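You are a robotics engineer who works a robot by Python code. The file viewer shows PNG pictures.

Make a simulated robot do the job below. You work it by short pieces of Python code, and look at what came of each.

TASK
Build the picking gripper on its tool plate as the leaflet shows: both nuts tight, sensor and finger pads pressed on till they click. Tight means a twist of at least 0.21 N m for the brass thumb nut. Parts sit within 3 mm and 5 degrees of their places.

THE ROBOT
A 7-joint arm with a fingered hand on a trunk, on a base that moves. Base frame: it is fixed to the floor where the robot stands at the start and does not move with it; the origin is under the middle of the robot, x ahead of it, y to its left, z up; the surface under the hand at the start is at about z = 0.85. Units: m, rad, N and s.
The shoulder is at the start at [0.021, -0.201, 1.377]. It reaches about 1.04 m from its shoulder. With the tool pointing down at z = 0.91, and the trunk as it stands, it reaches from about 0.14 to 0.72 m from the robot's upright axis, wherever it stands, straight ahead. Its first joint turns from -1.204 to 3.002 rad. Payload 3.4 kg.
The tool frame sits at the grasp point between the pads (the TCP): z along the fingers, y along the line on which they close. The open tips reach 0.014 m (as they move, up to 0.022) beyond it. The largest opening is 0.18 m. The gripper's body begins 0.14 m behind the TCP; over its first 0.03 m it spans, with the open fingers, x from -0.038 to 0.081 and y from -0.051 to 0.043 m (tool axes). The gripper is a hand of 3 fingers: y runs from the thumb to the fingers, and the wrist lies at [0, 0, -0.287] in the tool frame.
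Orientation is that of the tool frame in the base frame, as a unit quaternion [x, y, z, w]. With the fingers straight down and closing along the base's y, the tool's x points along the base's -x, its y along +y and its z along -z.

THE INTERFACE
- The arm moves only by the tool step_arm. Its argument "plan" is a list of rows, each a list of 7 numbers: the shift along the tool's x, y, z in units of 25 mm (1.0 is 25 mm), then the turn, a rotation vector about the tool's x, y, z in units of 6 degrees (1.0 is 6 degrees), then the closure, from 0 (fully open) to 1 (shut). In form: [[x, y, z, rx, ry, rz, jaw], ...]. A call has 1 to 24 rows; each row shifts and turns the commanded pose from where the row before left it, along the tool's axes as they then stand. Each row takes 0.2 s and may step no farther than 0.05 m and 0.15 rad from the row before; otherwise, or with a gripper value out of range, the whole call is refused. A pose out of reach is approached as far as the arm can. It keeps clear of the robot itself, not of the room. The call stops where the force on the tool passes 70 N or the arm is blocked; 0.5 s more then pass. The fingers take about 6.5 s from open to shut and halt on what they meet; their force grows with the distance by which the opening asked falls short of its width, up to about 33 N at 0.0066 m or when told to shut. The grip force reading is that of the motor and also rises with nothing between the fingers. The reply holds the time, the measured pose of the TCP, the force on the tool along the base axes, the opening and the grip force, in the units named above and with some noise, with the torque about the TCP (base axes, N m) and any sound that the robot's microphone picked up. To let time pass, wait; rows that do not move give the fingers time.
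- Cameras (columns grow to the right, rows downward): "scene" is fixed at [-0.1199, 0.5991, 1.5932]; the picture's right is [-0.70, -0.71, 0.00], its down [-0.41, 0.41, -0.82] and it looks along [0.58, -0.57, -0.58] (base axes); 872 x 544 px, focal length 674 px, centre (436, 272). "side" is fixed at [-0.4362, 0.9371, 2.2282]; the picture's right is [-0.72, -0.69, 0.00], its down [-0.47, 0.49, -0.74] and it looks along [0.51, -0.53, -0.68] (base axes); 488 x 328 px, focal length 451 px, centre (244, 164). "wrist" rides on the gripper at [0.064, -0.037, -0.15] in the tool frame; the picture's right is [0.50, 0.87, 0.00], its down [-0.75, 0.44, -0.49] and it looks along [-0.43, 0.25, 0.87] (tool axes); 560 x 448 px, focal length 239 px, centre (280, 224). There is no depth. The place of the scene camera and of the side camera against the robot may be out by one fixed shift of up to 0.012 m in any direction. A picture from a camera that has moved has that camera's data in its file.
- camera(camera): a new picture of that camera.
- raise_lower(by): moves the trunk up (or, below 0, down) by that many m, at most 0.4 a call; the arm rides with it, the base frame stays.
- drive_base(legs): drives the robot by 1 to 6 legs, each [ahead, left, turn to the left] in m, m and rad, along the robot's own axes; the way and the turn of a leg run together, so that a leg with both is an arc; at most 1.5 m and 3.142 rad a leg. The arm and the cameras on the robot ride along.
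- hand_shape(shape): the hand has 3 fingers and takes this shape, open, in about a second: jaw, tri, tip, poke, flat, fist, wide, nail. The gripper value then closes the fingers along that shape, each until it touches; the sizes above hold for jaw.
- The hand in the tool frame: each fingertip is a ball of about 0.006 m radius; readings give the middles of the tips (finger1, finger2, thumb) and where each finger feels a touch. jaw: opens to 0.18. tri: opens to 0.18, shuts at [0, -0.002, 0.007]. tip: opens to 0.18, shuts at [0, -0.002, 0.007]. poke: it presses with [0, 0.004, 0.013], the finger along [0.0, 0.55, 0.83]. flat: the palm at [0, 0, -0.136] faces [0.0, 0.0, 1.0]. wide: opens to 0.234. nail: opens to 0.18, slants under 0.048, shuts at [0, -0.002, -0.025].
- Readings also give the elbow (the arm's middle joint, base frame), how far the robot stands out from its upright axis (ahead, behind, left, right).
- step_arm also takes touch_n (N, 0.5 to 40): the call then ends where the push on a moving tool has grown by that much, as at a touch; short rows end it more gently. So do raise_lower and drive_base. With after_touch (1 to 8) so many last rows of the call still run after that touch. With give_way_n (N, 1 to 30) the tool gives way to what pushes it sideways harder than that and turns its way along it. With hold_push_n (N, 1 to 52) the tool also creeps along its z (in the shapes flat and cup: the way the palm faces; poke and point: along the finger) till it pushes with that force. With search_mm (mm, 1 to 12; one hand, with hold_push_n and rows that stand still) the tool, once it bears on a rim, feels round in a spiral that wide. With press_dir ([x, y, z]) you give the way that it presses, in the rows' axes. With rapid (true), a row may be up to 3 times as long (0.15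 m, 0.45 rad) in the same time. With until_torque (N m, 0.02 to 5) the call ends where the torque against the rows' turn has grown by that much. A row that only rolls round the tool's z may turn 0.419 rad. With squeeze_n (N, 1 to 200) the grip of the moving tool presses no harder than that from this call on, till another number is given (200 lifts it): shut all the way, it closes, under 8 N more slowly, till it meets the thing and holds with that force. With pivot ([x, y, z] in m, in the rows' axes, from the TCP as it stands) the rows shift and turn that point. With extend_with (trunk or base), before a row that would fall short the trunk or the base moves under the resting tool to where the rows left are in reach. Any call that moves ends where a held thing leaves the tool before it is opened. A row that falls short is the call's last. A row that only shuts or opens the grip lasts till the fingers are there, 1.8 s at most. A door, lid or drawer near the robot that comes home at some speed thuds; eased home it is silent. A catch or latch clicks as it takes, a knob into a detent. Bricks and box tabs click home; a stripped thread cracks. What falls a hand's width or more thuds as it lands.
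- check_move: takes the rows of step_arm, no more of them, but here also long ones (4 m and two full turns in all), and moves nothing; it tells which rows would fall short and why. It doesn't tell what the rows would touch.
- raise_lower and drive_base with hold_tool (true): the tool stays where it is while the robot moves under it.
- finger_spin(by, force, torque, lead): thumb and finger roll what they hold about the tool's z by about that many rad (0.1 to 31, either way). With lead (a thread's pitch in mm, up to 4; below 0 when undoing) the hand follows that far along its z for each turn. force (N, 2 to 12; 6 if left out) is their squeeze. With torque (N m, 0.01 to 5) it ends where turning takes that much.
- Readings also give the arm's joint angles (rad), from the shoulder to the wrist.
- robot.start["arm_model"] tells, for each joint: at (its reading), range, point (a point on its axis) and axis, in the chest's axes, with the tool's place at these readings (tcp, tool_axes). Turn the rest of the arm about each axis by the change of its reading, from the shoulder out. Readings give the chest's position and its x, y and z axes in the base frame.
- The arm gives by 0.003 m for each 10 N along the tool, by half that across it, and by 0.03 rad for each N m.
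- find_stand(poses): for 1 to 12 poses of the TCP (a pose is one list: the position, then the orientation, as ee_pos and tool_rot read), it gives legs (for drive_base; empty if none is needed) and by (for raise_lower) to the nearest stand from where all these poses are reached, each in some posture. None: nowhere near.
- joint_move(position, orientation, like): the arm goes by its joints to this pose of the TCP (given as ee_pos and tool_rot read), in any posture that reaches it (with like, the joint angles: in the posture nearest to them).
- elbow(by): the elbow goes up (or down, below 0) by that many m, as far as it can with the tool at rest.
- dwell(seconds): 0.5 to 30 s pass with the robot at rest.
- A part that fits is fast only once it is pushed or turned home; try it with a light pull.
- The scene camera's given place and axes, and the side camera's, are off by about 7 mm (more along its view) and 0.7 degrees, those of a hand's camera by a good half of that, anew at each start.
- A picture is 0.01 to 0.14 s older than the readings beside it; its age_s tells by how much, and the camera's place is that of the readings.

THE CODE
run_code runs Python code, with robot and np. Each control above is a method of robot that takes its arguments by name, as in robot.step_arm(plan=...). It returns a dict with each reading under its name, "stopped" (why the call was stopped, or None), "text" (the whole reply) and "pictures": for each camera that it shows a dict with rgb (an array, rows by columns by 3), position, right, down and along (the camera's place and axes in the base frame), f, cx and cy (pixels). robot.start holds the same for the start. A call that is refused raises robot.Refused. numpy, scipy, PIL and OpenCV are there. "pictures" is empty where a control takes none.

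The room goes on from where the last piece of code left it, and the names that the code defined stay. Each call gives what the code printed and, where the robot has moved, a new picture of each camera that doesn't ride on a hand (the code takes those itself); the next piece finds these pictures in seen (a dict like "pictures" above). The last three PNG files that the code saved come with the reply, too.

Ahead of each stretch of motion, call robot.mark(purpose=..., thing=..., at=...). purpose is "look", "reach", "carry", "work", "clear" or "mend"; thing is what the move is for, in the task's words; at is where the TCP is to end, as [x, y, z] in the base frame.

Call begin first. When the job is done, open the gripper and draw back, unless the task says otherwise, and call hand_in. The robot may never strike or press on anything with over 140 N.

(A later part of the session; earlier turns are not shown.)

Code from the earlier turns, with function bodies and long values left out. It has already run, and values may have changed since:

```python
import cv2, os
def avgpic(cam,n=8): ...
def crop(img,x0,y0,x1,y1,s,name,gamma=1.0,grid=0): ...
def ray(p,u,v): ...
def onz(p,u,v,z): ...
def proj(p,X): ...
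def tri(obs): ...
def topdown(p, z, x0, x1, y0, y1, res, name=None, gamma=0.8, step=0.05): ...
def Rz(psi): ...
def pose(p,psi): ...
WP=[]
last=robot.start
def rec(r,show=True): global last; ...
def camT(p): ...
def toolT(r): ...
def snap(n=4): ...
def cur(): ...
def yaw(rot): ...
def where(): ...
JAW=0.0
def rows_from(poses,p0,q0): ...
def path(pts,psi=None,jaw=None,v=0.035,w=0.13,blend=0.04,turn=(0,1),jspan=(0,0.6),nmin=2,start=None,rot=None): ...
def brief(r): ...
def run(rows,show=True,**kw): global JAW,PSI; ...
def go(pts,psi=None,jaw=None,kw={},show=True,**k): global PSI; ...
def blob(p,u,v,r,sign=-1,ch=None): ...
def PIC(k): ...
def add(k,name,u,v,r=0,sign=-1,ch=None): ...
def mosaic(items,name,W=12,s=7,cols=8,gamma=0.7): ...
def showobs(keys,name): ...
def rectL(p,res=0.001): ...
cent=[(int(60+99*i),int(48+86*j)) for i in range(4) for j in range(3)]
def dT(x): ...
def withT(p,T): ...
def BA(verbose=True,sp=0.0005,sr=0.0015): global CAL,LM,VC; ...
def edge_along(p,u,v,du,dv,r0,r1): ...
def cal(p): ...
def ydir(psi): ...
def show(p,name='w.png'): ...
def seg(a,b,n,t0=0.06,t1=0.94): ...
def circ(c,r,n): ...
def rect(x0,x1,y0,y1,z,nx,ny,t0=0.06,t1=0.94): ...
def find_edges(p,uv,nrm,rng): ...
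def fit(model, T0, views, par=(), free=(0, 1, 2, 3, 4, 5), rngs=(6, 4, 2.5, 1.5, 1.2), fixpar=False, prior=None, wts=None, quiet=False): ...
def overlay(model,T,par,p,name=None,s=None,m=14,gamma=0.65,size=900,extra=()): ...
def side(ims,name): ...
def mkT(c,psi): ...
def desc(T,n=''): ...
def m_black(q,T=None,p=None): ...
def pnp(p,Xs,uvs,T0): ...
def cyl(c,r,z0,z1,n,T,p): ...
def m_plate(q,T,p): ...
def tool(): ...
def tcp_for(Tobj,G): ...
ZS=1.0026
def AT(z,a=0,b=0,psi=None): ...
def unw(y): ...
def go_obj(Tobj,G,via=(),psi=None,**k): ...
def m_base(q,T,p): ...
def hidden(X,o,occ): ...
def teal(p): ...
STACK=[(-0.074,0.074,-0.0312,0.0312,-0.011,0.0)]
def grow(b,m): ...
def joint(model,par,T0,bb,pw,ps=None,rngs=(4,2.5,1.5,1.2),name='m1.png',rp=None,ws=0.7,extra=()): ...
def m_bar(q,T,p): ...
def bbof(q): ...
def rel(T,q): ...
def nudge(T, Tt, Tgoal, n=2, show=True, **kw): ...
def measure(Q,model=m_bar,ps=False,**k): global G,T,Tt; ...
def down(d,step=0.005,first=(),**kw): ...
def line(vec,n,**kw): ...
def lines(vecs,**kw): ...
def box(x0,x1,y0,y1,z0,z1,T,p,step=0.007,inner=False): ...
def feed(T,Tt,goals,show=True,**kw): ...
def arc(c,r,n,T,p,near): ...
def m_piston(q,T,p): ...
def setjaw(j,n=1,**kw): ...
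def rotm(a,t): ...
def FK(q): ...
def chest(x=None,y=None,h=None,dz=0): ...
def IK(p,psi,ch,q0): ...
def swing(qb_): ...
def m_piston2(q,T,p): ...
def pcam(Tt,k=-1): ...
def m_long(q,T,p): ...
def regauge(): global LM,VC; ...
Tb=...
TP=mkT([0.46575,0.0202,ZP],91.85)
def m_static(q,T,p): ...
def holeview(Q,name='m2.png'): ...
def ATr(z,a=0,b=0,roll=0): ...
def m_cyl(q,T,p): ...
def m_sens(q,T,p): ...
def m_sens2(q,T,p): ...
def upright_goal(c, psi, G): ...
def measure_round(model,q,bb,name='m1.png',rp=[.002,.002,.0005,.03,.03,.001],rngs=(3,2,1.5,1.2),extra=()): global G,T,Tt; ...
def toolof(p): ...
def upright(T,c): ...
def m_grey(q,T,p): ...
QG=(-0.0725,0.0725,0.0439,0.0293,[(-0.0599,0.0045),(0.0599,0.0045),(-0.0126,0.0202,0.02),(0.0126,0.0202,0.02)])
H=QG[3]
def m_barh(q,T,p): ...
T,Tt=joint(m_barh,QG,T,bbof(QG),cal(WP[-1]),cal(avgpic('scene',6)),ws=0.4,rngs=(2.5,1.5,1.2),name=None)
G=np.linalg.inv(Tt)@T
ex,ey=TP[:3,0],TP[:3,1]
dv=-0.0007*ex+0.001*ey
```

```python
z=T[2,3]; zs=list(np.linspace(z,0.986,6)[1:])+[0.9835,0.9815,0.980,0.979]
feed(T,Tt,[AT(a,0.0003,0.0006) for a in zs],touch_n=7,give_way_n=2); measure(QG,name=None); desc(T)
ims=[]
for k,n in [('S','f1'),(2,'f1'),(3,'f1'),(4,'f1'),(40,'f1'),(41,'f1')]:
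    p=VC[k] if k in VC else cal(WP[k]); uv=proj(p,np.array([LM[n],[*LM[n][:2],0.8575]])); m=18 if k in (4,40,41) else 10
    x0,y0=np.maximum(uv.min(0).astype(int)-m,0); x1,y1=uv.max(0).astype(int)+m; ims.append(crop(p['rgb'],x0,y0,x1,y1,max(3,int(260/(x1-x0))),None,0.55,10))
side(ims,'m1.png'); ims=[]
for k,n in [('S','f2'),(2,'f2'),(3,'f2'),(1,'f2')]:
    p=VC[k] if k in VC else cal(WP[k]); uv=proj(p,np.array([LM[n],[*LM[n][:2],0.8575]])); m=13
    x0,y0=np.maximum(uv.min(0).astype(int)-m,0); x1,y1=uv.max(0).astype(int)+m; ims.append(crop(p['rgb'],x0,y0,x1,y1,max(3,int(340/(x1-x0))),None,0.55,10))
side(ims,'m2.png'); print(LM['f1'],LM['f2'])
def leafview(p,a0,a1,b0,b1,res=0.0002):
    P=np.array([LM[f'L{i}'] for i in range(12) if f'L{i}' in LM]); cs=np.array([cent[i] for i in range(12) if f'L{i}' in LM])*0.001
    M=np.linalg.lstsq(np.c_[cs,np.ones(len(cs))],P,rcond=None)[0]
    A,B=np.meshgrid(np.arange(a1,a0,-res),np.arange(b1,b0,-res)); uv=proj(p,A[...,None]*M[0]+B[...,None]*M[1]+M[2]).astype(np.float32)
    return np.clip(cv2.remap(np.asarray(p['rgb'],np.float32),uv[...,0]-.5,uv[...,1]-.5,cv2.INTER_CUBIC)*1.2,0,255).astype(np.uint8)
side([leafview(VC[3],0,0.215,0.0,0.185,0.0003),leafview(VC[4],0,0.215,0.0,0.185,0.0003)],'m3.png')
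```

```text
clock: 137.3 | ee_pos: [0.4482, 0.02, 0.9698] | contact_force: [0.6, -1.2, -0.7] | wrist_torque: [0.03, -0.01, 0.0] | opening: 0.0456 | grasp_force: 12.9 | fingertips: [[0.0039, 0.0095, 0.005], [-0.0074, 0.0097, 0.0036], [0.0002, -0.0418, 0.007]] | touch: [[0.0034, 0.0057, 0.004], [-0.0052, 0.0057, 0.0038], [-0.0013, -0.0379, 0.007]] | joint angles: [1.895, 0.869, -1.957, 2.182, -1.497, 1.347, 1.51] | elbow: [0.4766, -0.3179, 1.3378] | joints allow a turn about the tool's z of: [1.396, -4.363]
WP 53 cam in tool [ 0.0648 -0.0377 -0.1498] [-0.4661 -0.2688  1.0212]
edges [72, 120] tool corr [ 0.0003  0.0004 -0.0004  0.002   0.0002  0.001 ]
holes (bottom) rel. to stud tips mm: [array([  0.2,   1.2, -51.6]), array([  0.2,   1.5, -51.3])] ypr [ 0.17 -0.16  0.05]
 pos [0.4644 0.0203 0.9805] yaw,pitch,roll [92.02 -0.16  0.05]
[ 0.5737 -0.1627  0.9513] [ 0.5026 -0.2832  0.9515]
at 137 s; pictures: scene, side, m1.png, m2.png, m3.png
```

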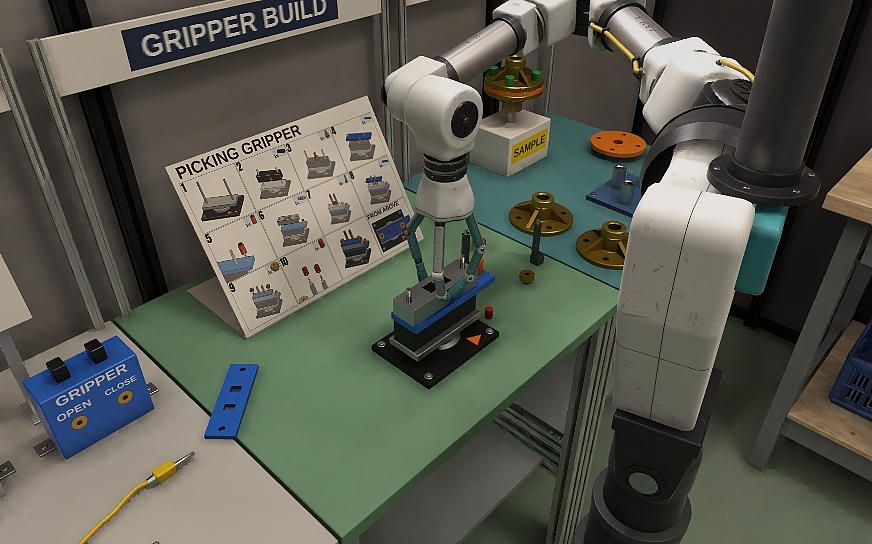

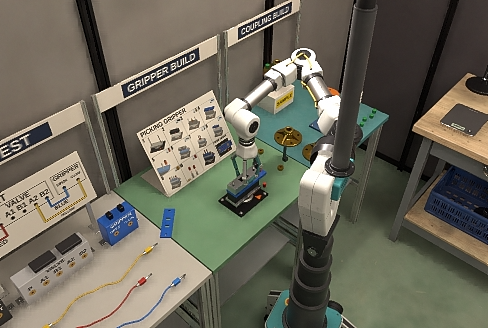

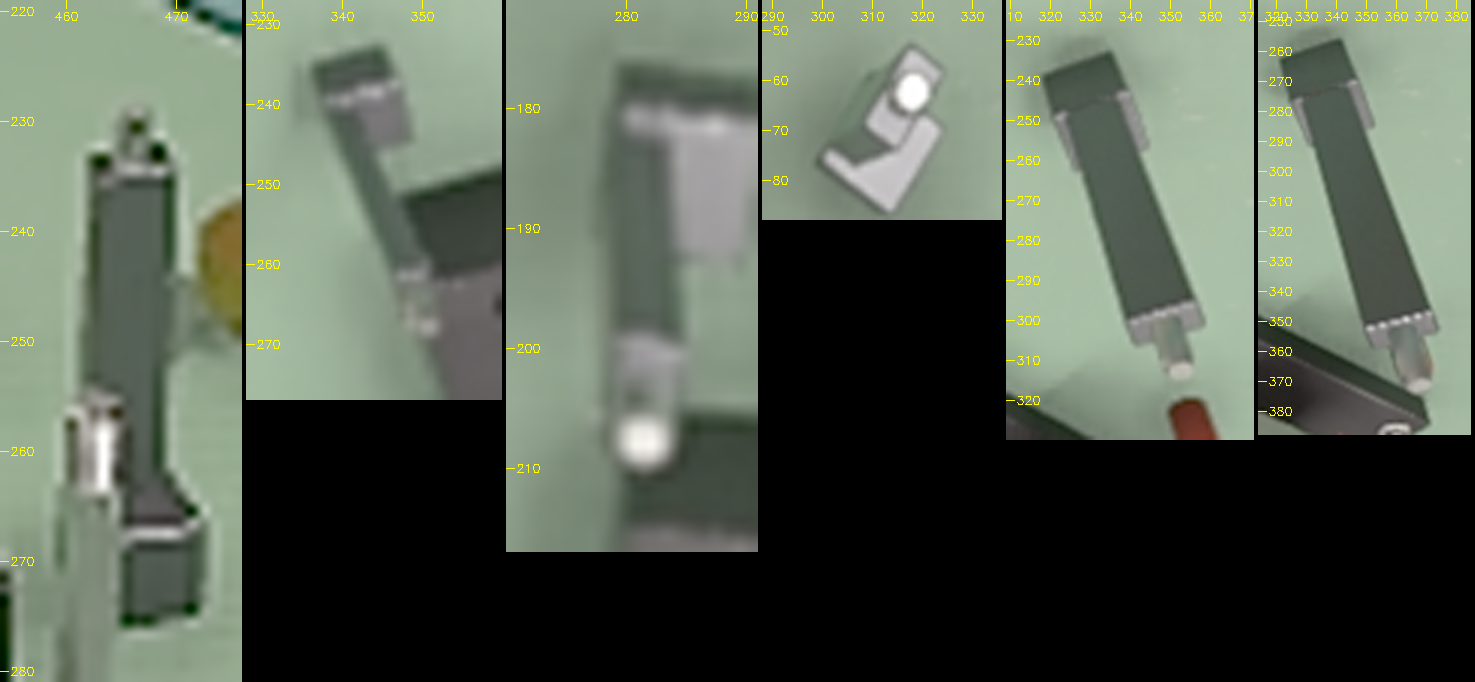

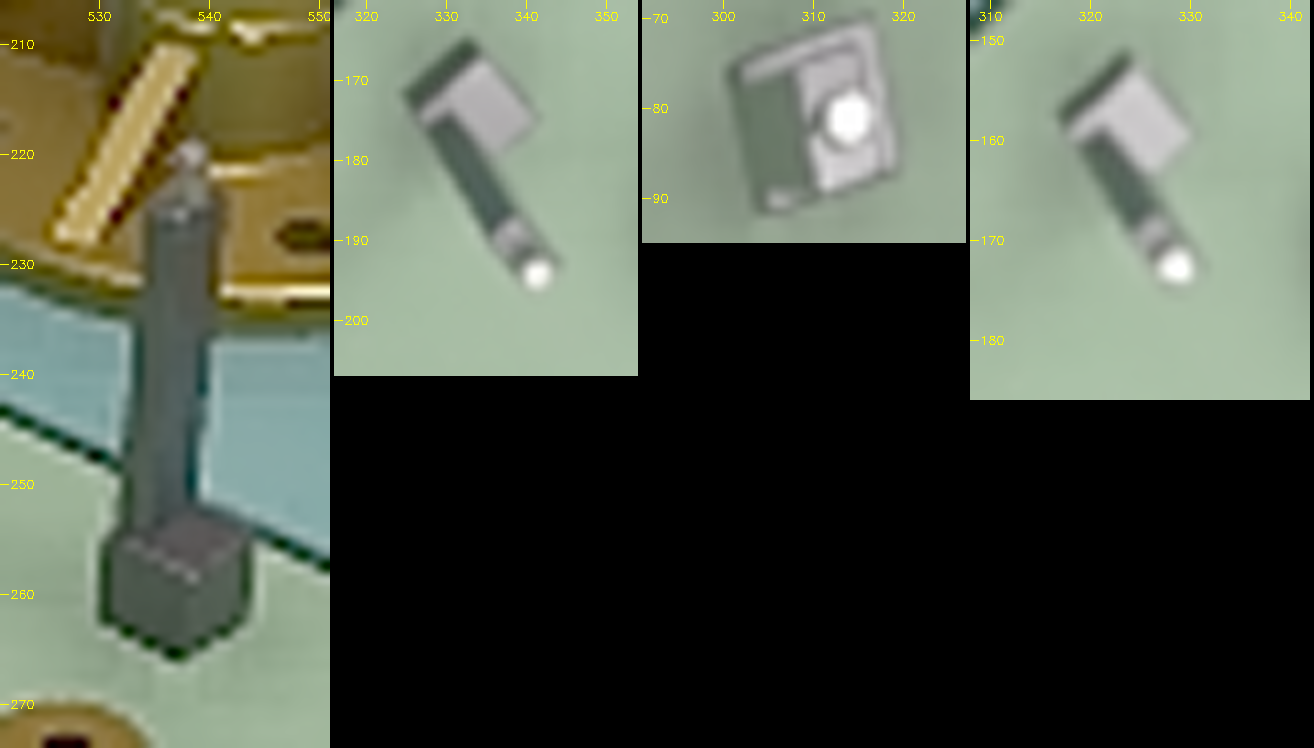

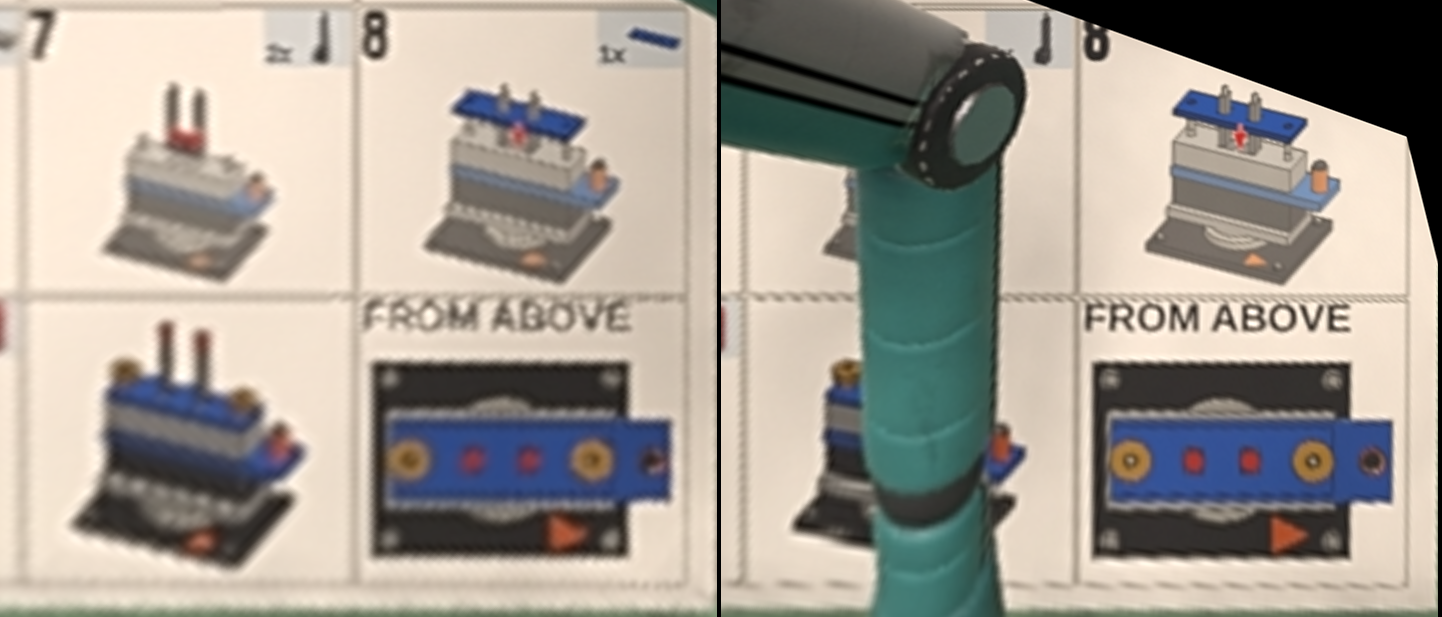

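```python
def prism(x0,x1,y0,y1,z0,z1,T,p,nv=6,nh=4,top=True,bot=True,va=(.12,.88)):
    o=(np.linalg.inv(T)@np.r_[p['position'],1])[:3]
    C=[(x0,y0),(x1,y0),(x1,y1),(x0,y1)]; vis=np.array([y0-o[1],o[0]-x1,o[1]-y1,x0-o[0]])>0; out=[]
    an=[np.cross(np.r_[(x0+x1)/2-o[0],(y0+y1)/2-o[1],0],np.r_[c[0]-o[0],c[1]-o[1],0]/np.hypot(c[0]-o[0],c[1]-o[1]))[2] for c in C]
    for i in (int(np.argmin(an)),int(np.argmax(an))): out+=seg([*C[i],z0],[*C[i],z1],nv,*va)
    for i in range(4):
        a,b=C[i],C[(i+1)%4]
        if top: out+=seg([*a,z1],[*b,z1],nh,.2,.8)
    for i in ((0 if o[1]<(y0+y1)/2 else 2),(1 if o[0]>(x0+x1)/2 else 3)):
        a,b=C[i],C[(i+1)%4]
        if bot: out+=seg([*a,z0 if vis[i] else z1],[*b,z0 if vis[i] else z1],nh+1,.15,.85)
    return out
def m_fing(q,T,p):
    a,b,hf,t,w,hb,hp=q
    return prism(-a/2,a/2,-b/2,b/2,0,hf,T,p,4,4,top=False)+prism(a/2-t,a/2,-w/2,w/2,hf,hb,T,p,14,3,bot=False,va=(.2,.95))+arc([a/2-t/2,0,hp],0.0027,6,T,p,False)
qf0=[0.018,0.018,0.016,0.0065,0.0135,0.086,0.094]
def fT(n,yw): return mkT([LM[n][0]-0.0058*np.cos(np.radians(yw)),LM[n][1]-0.0058*np.sin(np.radians(yw)),0.8575],yw)
vs=[VC[4],VC[3],cal(WP[40]),VC[2],VC[5]]
TF1,qf=fit(m_fing,fT('f1',-25),vs,qf0,free=(0,1,5),rngs=(2.5,1.5,1.2),prior=[.003,.003,.2]+[.001]*7); desc(TF1)
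side([overlay(m_fing,TF1,qf,p,size=450,m=6) for p in vs[:4]],'m1.png')
vs=[VC[3],VC['S'],VC[2],cal(WP[40])]
TF2,_=fit(m_fing,fT('f2',-4),vs,qf,free=(0,1,5),fixpar=True,rngs=(2.5,1.5,1.2)); desc(TF2)
side([overlay(m_fing,TF2,qf,p,size=450,m=6) for p in vs[:4]],'m2.png')
```

```text
fit: n 289 med 0.17 par [0.0189 0.0194 0.0161 0.0072 0.0134 0.0835 0.0936]
 pos [ 0.5688 -0.16    0.8575] yaw,pitch,roll [-26.54   0.     0.  ]
fit: n 234 med 0.20 par 
 pos [ 0.4969 -0.2828  0.8575] yaw,pitch,roll [-2.01  0.    0.  ]
at 137 s; pictures: m1.png, m2.png
```

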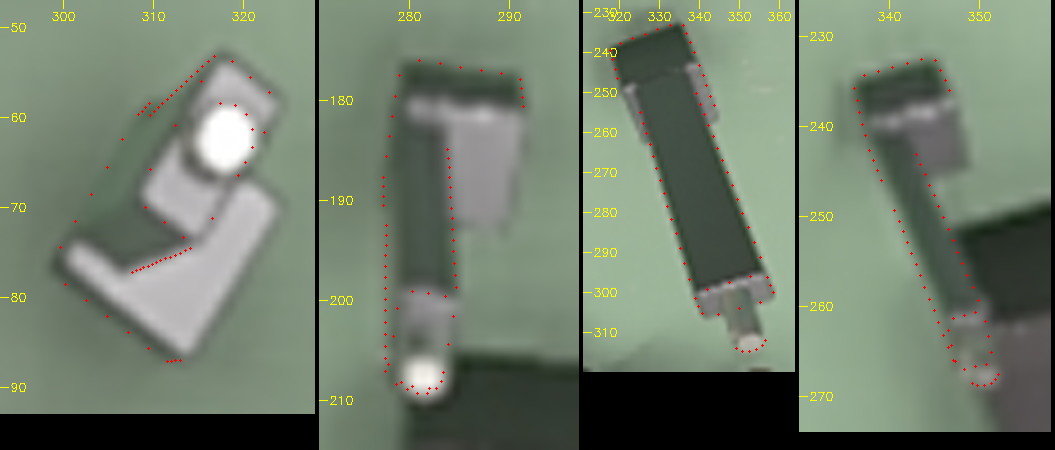

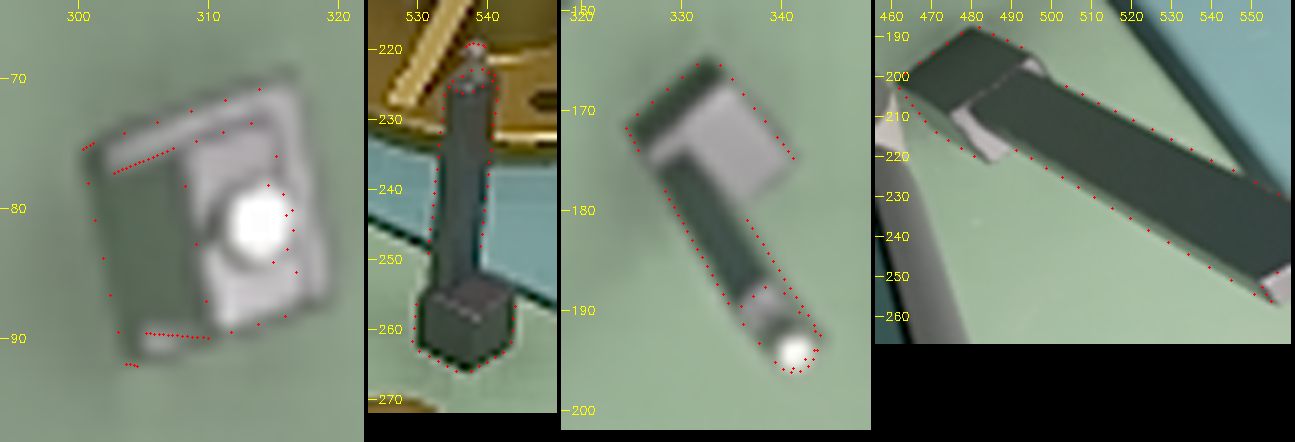

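```python
robot.mark(purpose='clear',thing='grey guide block',at=[0.449,0.02,1.035])
setjaw(0.57,show=False)
go([[0.45,0.019,1.035]],93,0.7,jspan=(0.4,1),v=0.03,show=False)
p=cal(snap()); TGB,Tt=joint(m_bar,QG,AT(0.9805,0,0.001),bbof(QG),p,None,name='m2.png'); desc(TGB); rel(TGB,QG)
pp=pcam(Tt); uv=proj(pp,LM['sR']); print('stud',onz(pp,*blob(pp,*uv,4.5,1),ZS))
STACK.append((-0.0725,0.0725,-0.02195+0.001,0.02195+0.001,0.0533,0.0826))
def fing_grip(TF,inner):
    yw=np.degrees(np.arctan2(TF[1,0],TF[0,0])); psi=yw+(270 if inner else 90)
    g=(TF@[qf[0]/2-qf[3]/2,0,0,1])[:3]+0.0015*ydir(psi); g[2]=0.929; return g,psi
g,psi=fing_grip(TF1,True); print(g,psi)
robot.mark(purpose='reach',thing='first gripper finger',at=g.tolist())
rows=path([g+[0,0,0.11],g+[0,0,0.04]],psi,0.82,blend=0.05,turn=(0,0.9),w=0.145); print(len(rows),robot.check_move(plan=rows[:24])['text'])
run(rows); PSI=psi; where(); p=cal(snap())
T_,_=fit(m_fing,TF1,[p],qf,free=(0,1,5),fixpar=True,rngs=(3,2,1.5,1.2)); desc(T_); overlay(m_fing,T_,qf,p,'m1.png',m=25,size=800);
```

```text
WP 54 cam in tool [ 0.0662 -0.0361 -0.1503] [-0.4687 -0.2694  1.0254]
edges [108, 118] tool corr [-0.001   0.0006  0.0002  0.0014  0.0012 -0.0009]
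 pos [0.4644 0.0209 0.9796] yaw,pitch,roll [91.96  0.02  0.51]
holes (bottom) rel. to stud tips mm: [array([  0.7,   1.5, -52.3]), array([  0.7,   1.7, -52.3])] ypr [0.11 0.02 0.51]
stud [ 0.4671 -0.0396  1.0026]
[ 0.5754 -0.1633  0.929 ] 243.4566346777442
21 every row is in reach
fingertips at the last pose, as now bent (base frame): [[0.599, -0.149, 0.962], [0.578, -0.192, 0.962], [0.549, -0.151, 0.961]]
clock: 145.9 | ee_pos: [0.5751, -0.1658, 0.9689] | contact_force: [-0.5, -0.1, -0.2] | wrist_torque: [0.01, 0.0, -0.02] | opening: 0.0326 | grasp_force: 0.1 | fingertips: [[0.0197, 0.0108, 0.0068], [-0.0199, 0.0104, 0.0069], [-0.0005, -0.0229, 0.0072]] | joint angles: [1.861, 1.33, -1.908, 1.908, -1.548, 1.477, -1.822] | elbow: [0.3648, -0.4477, 1.2913] | joints allow a turn about the tool's z of: [4.712, -1.047]
TCP [ 0.5754 -0.1659  0.9676] yaw -116.57 z axis [ 0.0049 -0.0025 -1.    ]
WP 55 cam in tool [ 0.0642 -0.0368 -0.1486] [-0.4666 -0.2697  1.0215]
fit: n 63 med 0.15 par 
 pos [ 0.5691 -0.1602  0.8575] yaw,pitch,roll [-27.07   0.     0.  ]
at 146 s; pictures: scene, side, m2.png, m1.png
```

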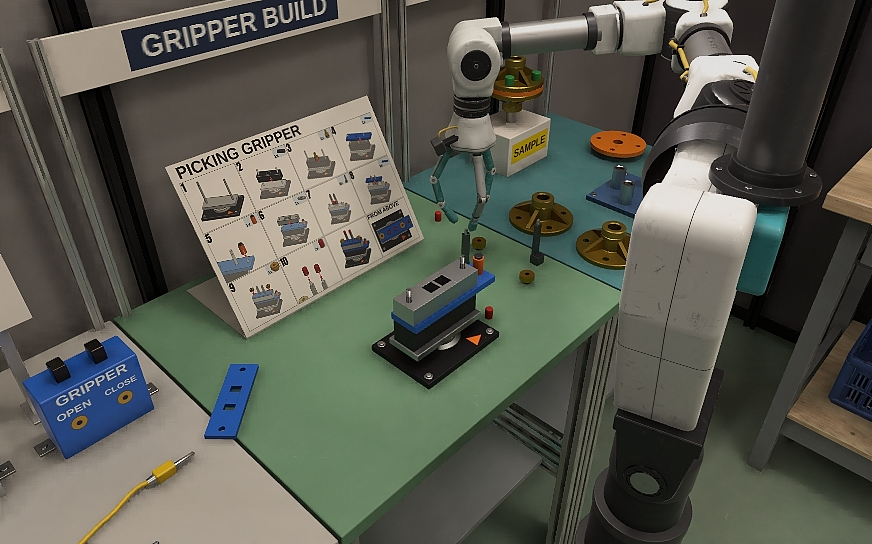

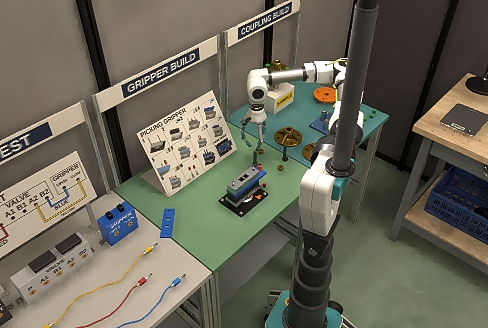

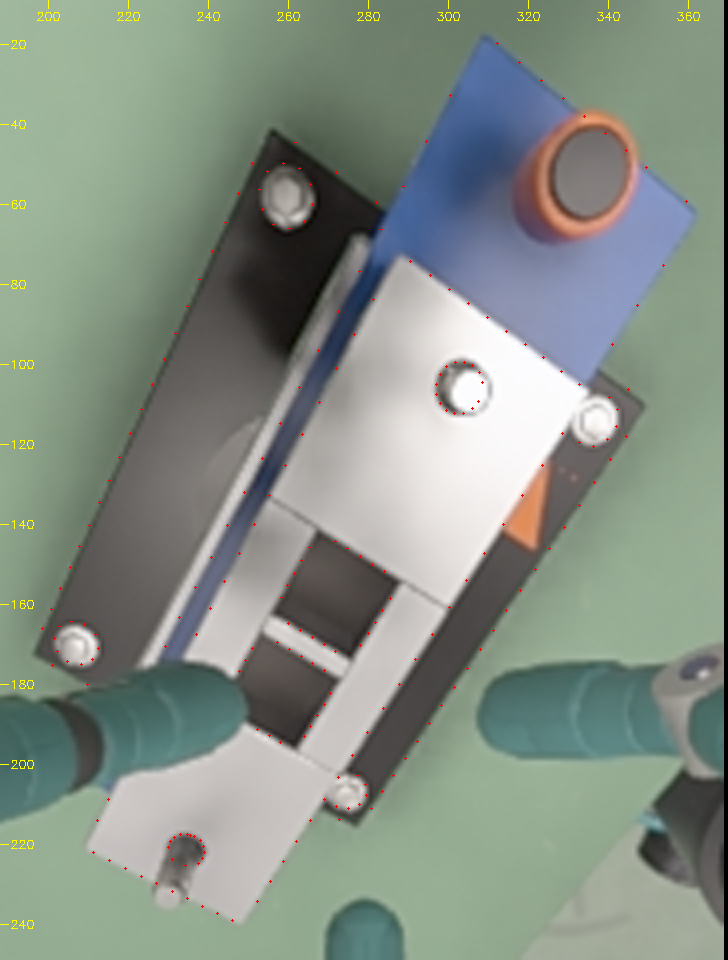

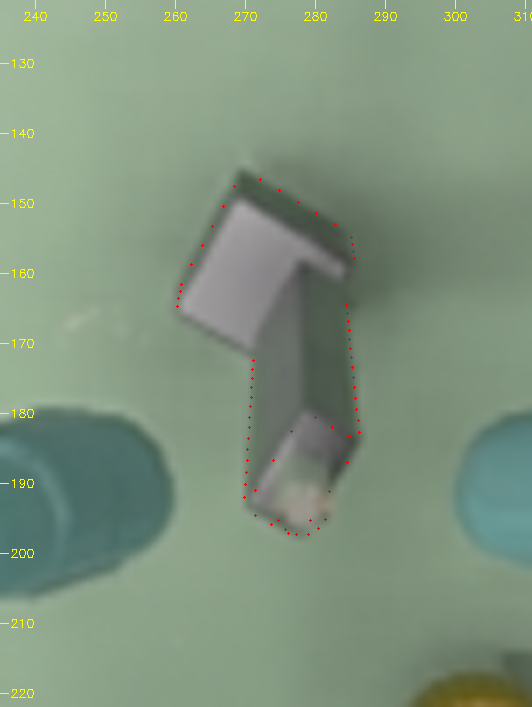

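```python
def pick_finger(T_,inner,sq=8):
    global G
    g,psi=fing_grip(T_,inner); psi=unw(psi)
    go([g+[0,0,0.022],g],psi,0.87,v=0.014,blend=0.008); p=cal(snap())
    T_,_=fit(m_fing,T_,[p],qf,free=(0,1,5),fixpar=True,rngs=(3,2,1.5,1.2)); g,_=fing_grip(T_,inner); dv=g-cur()[0]; dv[2]=0; print('to go',dv)
    a=overlay(m_fing,T_,qf,p,m=25,size=600)
    if np.linalg.norm(dv)<0.004:
        q=cur()[1]; k=1.0 if np.linalg.norm(dv)>0.0008 else 0
        run([[*map(float,q.inv().apply(dv*k)/0.025),0,0,0,JAW],[0,0,0,0,0,0,1.0],[0,0,0,0,0,0,1.0]][0 if k else 1:],squeeze_n=sq); p=cal(snap())
        T_,_=fit(m_fing,T_,[p],qf,free=(0,1,3,4,5),fixpar=True,rngs=(3,2,1.5,1.2)); desc(T_); G=np.linalg.inv(tool())@T_; desc(G)
    side([a,overlay(m_fing,T_,qf,p,m=25,size=600),overlay(m_fing,T_,qf,cal(avgpic('scene',4)),m=15,size=600)],'m1.png')
    return T_
T_=pick_finger(T_,True)
```

```text
clock: 147.6 | ee_pos: [0.5773, -0.1604, 0.9427] | contact_force: [-0.9, -1.5, 31.2] | wrist_torque: [-0.27, 0.09, 0.01] | opening: 0.0249 | grasp_force: 0.1 | fingertips: [[0.016, 0.0089, 0.0078], [-0.0098, 0.0033, 0.0015], [0.0006, -0.0196, 0.007]] | touch: [-, [-0.0095, 0.0016, 0.0078], -] | joint angles: [1.803, 1.307, -1.916, 1.887, -1.576, 1.419, -1.808] | elbow: [0.3722, -0.4444, 1.2875] | joints allow a turn about the tool's z of: [4.712, -1.047]
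TCP [ 0.5764 -0.1612  0.9439] yaw -116.98 z axis [ 0.0071 -0.0067 -1.    ]
WP 56 cam in tool [ 0.0631 -0.0376 -0.1511] [-0.4673 -0.27    1.0214]
fit: n 62 med 0.20 par 
to go [-0.0011 -0.0027  0.    ]
clock: 149.1 | ee_pos: [0.5759, -0.1651, 0.94] | contact_force: [-0.2, -3.5, 24.9] | mean force: [-0.73, -3.47, 25.29] | wrist_torque: [-0.14, 0.07, 0.0] | opening: 0.014 | grasp_force: 7.8 | fingertips: [[0.0046, 0.0059, 0.0062], [-0.0049, 0.0034, -0.001], [0.0008, -0.0098, 0.0074]] | touch: [[0.0023, 0.0019, 0.0048], [-0.0043, 0.0002, 0.0048], [-0.0001, -0.0072, 0.0074]] | joint angles: [1.799, 1.318, -1.918, 1.89, -1.578, 1.415, -1.815] | elbow: [0.3689, -0.4484, 1.2831] | joints allow a turn about the tool's z of: [4.712, -1.047]
WP 57 cam in tool [ 0.0623 -0.0379 -0.1512] [-0.4666 -0.2696  1.0231]
fit: n 50 med 0.16 par 
 pos [ 0.5671 -0.161   0.8575] yaw,pitch,roll [-25.71   0.5    0.05]
 pos [ 0.0015 -0.0094  0.0837] yaw,pitch,roll [  88.54   -0.93 -179.9 ]
at 149 s; pictures: scene, side, m1.png
```

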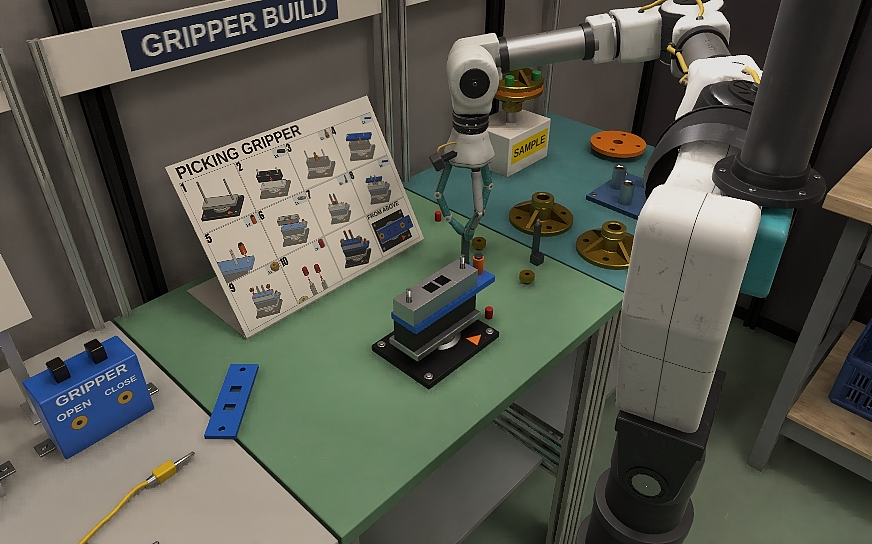

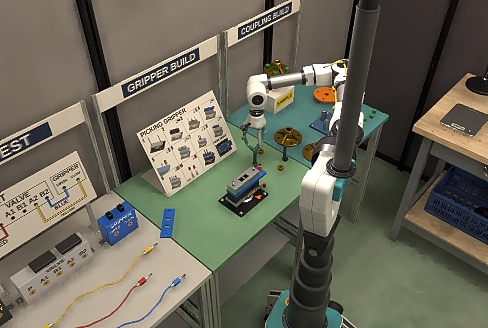

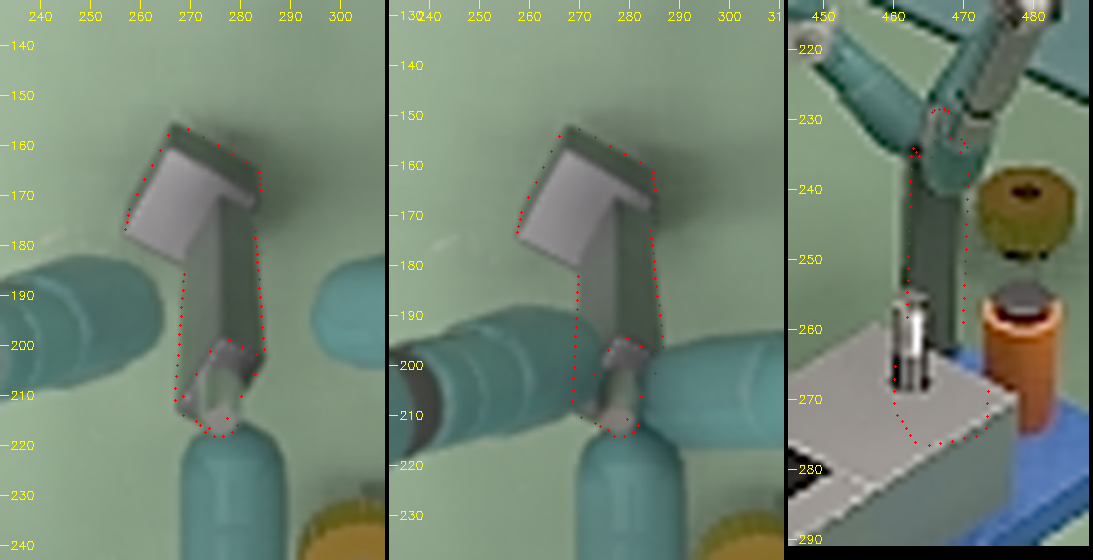

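```python
robot.mark(purpose='mend',thing='first gripper finger',at=[0.575,-0.1635,0.952])
q=cur()[1]
def rw(v,j): return [*map(float,q.inv().apply(np.array(v,float))/0.025),0,0,0,j]
run([rw([0,0.0004,0.001],0.87),rw([0,0.0004,0.0015],0.87),rw([0,0.0003,0.002],0.87)]+[rw([0,0,0.003],0.87)]*6); where()
p=cal(snap()); T_,_=fit(m_fing,mkT(T_[:3,3],-26.5),[p],qf,free=(0,1,5),fixpar=True,rngs=(4,2,1.5,1.2)); desc(T_)
side([overlay(m_fing,T_,qf,p,m=30,size=600),overlay(m_fing,T_,qf,cal(avgpic('scene',4)),m=15,size=600)],'m1.png')
```

```text
clock: 151.5 | ee_pos: [0.5741, -0.164, 0.9534] | contact_force: [0.6, -0.3, 0.7] | wrist_torque: [-0.01, 0.02, -0.01] | opening: 0.0222 | grasp_force: 0.0 | fingertips: [[0.0155, 0.0085, 0.0068], [-0.0156, 0.0092, 0.0067], [-0.0002, -0.0179, 0.0079]] | joint angles: [1.815, 1.325, -1.897, 1.906, -1.564, 1.449, -1.808] | elbow: [0.3652, -0.448, 1.2832] | joints allow a turn about the tool's z of: [4.712, -1.047]
TCP [ 0.5749 -0.1644  0.9532] yaw -117.09 z axis [-0.0009 -0.0034 -1.    ]
WP 58 cam in tool [ 0.0645 -0.0362 -0.1496] [-0.4682 -0.2717  1.0229]
fit: n 62 med 0.19 par 
 pos [ 0.5697 -0.1604  0.8575] yaw,pitch,roll [-26.78   0.     0.  ]
at 152 s; pictures: scene, side, m1.png
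```

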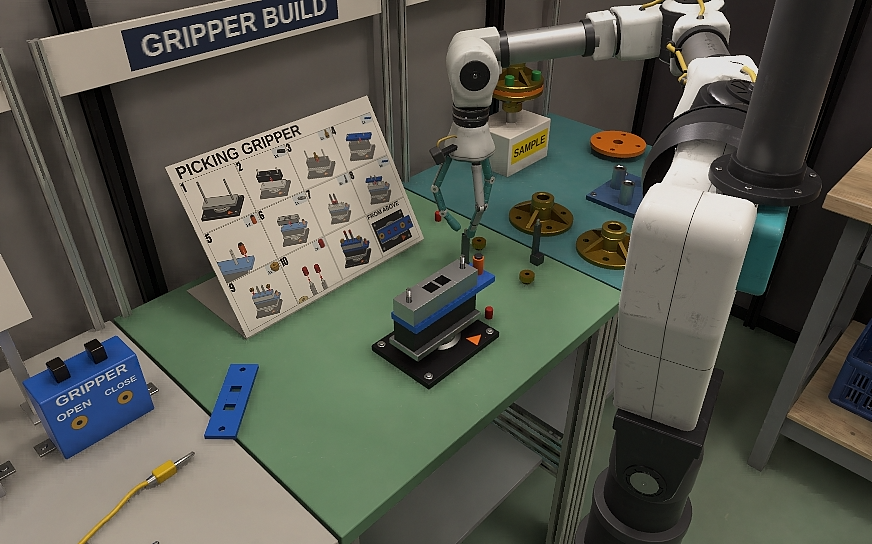

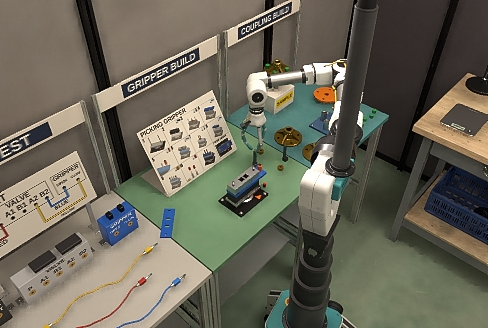

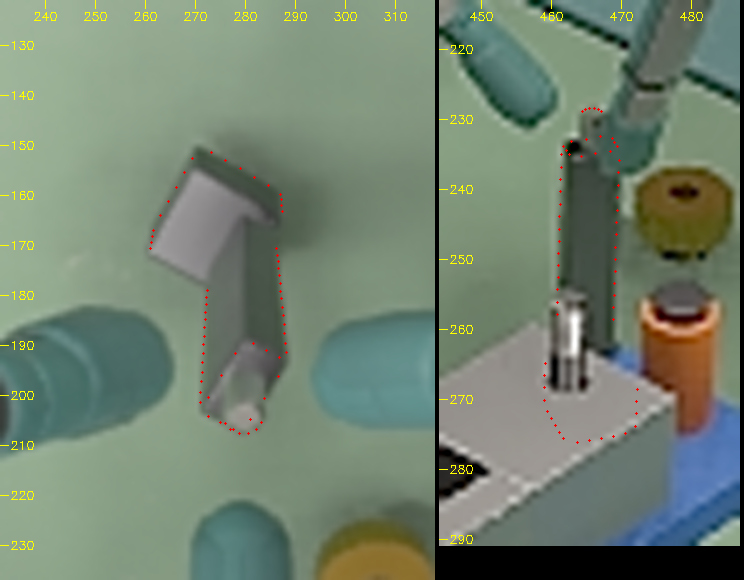

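```python
def free_air(): return (not last['stopped']) and np.linalg.norm(last['contact_force'])<2.6 and 'touch' not in last
def pick_finger(T_,inner,sq=8):
    global G
    g,psi=fing_grip(T_,inner); psi=unw(psi)
    go([g+[0,0,0.021],g],psi,0.81,v=0.005,blend=0.004,kw=dict(touch_n=3)); p=cal(snap())
    T_,_=fit(m_fing,T_,[p],qf,free=(0,1,5),fixpar=True,rngs=(3,2,1.5,1.2)); g,_=fing_grip(T_,inner); dv=g-cur()[0]; print('to go',dv); dv[2]=0
    a=overlay(m_fing,T_,qf,p,m=25,size=600)
    if np.linalg.norm(dv)<0.004 and free_air():
        q=cur()[1]; k=0.85 if np.linalg.norm(dv)>0.0008 else 0
        run([[*map(float,q.inv().apply(dv*k)/0.025),0,0,0,JAW],[0,0,0,0,0,0,1.0],[0,0,0,0,0,0,1.0]][0 if k else 1:],squeeze_n=sq); p=cal(snap())
        T_,_=fit(m_fing,T_,[p],qf,free=(0,1,3,4,5),fixpar=True,rngs=(3,2,1.5,1.2)); desc(T_); G=np.linalg.inv(tool())@T_; desc(G)
    side([a,overlay(m_fing,T_,qf,p,m=25,size=600),overlay(m_fing,T_,qf,cal(avgpic('scene',4)),m=15,size=600)],'m1.png')
    return T_
robot.mark(purpose='reach',thing='first gripper finger',at=[0.576,-0.1635,0.929])
T_=pick_finger(T_,True)
```

```text
clock: 153.4 | ee_pos: [0.576, -0.1624, 0.9279] | contact_force: [1.0, -0.1, -0.6] | wrist_torque: [-0.03, -0.03, 0.01] | opening: 0.0321 | grasp_force: 0.0 | fingertips: [[0.02, 0.0124, 0.0087], [-0.0204, 0.012, 0.0077], [-0.0002, -0.0226, 0.0079]] | joint angles: [1.768, 1.311, -1.909, 1.888, -1.588, 1.398, -1.806] | elbow: [0.3699, -0.4452, 1.2818] | joints allow a turn about the tool's z of: [4.712, -1.047]
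TCP [ 0.5761 -0.1645  0.9299] yaw -117.01 z axis [-0.001  -0.0028 -1.    ]
WP 59 cam in tool [ 0.0626 -0.036  -0.1518] [-0.4677 -0.2711  1.0215]
fit: n 63 med 0.19 par 
to go [-0.0013 -0.0011 -0.0009]
clock: 155.0 | ee_pos: [0.5772, -0.1658, 0.9271] | contact_force: [0.4, 0.5, -0.2] | mean force: [-0.27, 0.59, 0.23] | wrist_torque: [0.02, 0.01, -0.01] | opening: 0.0064 | grasp_force: 5.7 | fingertips: [[0.0103, 0.0062, 0.0085], [-0.0098, 0.0059, 0.0068], [-0.0002, -0.009, 0.0085]] | touch: [[0.0067, 0.0032, 0.0078], [-0.0072, 0.0037, 0.007], [0.0, -0.0056, 0.008]] | joint angles: [1.765, 1.314, -1.909, 1.883, -1.581, 1.396, -1.824] | elbow: [0.3706, -0.4442, 1.2794] | joints allow a turn about the tool's z of: [4.712, -1.047]
WP 60 cam in tool [ 0.065  -0.0376 -0.1519] [-0.4613 -0.2706  1.0248]
fit: n 53 med 0.19 par 
 pos [ 0.5692 -0.1614  0.8575] yaw,pitch,roll [-26.2    1.28  -0.2 ]
 pos [-0.0009 -0.0073  0.0714] yaw,pitch,roll [ 89.42  -0.88 179.77]
at 155 s; pictures: scene, side, m1.png
```

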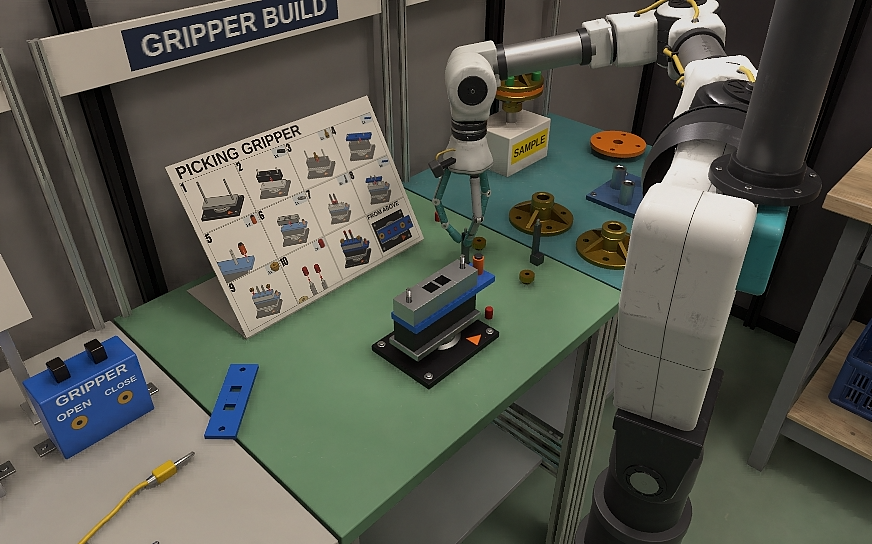

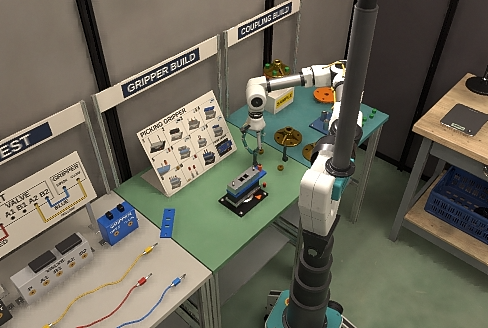

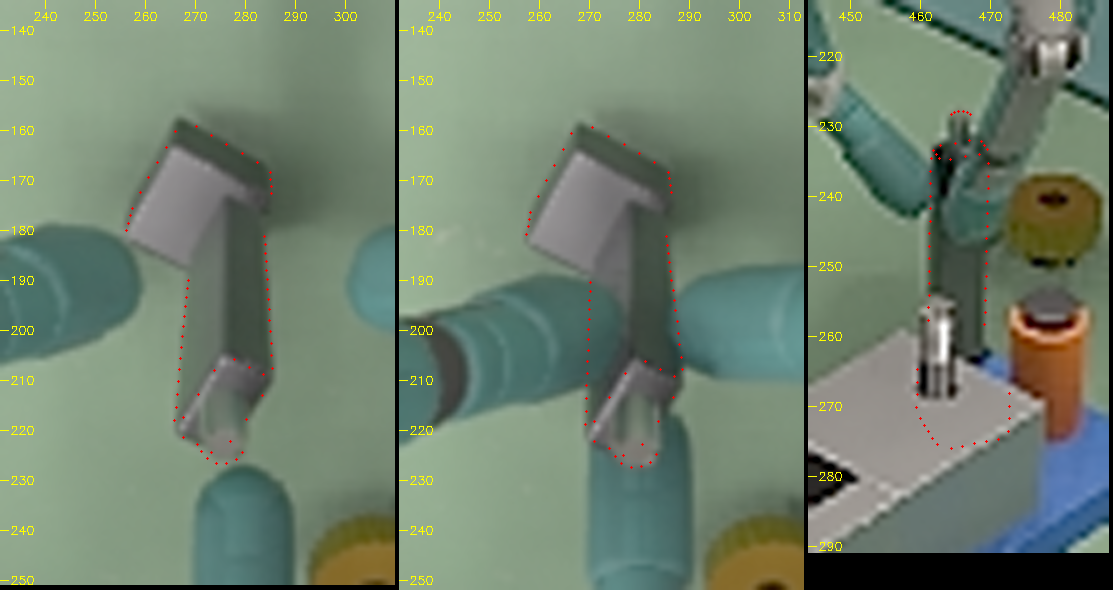

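```python
TGB=mkT([0.4648,0.0206,0.9803],91.96); ZG=0.9803
def pocket(s,z,Tb=None):
    Tb=TGB if Tb is None else Tb; c=(Tb@[s*0.0126,0,0,1])[:3]; return mkT([c[0],c[1],z],np.degrees(np.arctan2(Tb[1,0],Tb[0,0]))+(0 if s>0 else 180))
def m_gtop(q,T,p):
    return rect(-0.0725,0.0725,-0.02195,0.02195,0,20,6)+rect(-0.0227,-0.0025,-0.01,0.01,0,7,7,.15,.85)+rect(0.0025,0.0227,-0.01,0.01,0,7,7,.15,.85)
def measure_fing(s,rngs=(5,3,2,1.5,1.2)):
    global T,Tt,G,Tb
    p=cal(snap()); S1=cal(avgpic('scene',6))
    T,Tt=joint(m_fing,qf,tool()@G,[-.0095,.0095,-.0095,.0095,0,.085],p,S1,rp=[.004,.004,.0003,.05,.05,.05],rngs=rngs); Gn=np.linalg.inv(Tt)@T; desc(np.linalg.inv(G)@Gn,'shift in hand'); G=Gn
    Tb,_=fit(m_gtop,TGB,[pcam(Tt)],free=(0,1,5),fixpar=True,rngs=(2,1.5,1.2),quiet=True); desc(Tb,'block'); desc(np.linalg.inv(pocket(s,ZG,Tb))@T,'rel')
t,q=tcp_for(pocket(-1,ZG+0.009),G); p0,_=cur()
robot.mark(purpose='carry',thing='first gripper finger',at=[t[0],t[1],1.036])
go([[p0[0]-0.003,p0[1]+0.003,1.09],t+[0.012,-0.005,0.03],t],unw(yaw(q)),rot=q,v=0.028,blend=[0.06,0.025],turn=(0.15,0.9))
measure_fing(-1)
```

```text
clock: 158.6 | ee_pos: [0.4634, 0.0048, 1.0588] | contact_force: [0.7, -0.1, -1.1] | wrist_torque: [0.02, 0.03, 0.01] | opening: 0.0076 | grasp_force: 8.3 | fingertips: [[0.009, 0.005, 0.0068], [-0.0098, 0.0059, 0.0068], [-0.0003, -0.0088, 0.0064]] | touch: [[0.0069, 0.002, 0.0065], [-0.0068, 0.0036, 0.0075], [-0.0003, -0.0051, 0.0066]] | joint angles: [1.946, 0.942, -1.78, 2.15, -1.368, 1.536, -0.126] | elbow: [0.4539, -0.344, 1.3563] | joints allow a turn about the tool's z of: [3.142, -2.793]
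TCP [0.463  0.0047 1.0586] yaw -178.51 z axis [ 0.0106 -0.0083 -0.9999]
WP 61 cam in tool [ 0.0638 -0.037  -0.1497] [-0.4669 -0.2701  1.023 ]
edges [128, 32, 38] tool corr [-0.0001  0.0005 -0.0001  0.0002  0.0013 -0.    ]
shift in hand pos [ 0.0014 -0.0004  0.0002] yaw,pitch,roll [ 3.34 -1.42 -0.17]
block pos [0.4649 0.0205 0.9803] yaw,pitch,roll [92.05  0.    0.  ]
rel pos [-0.0017 -0.003   0.0071] yaw,pitch,roll [ 3.36 -1.05  0.28]
at 159 s; pictures: scene, side, m1.png
```

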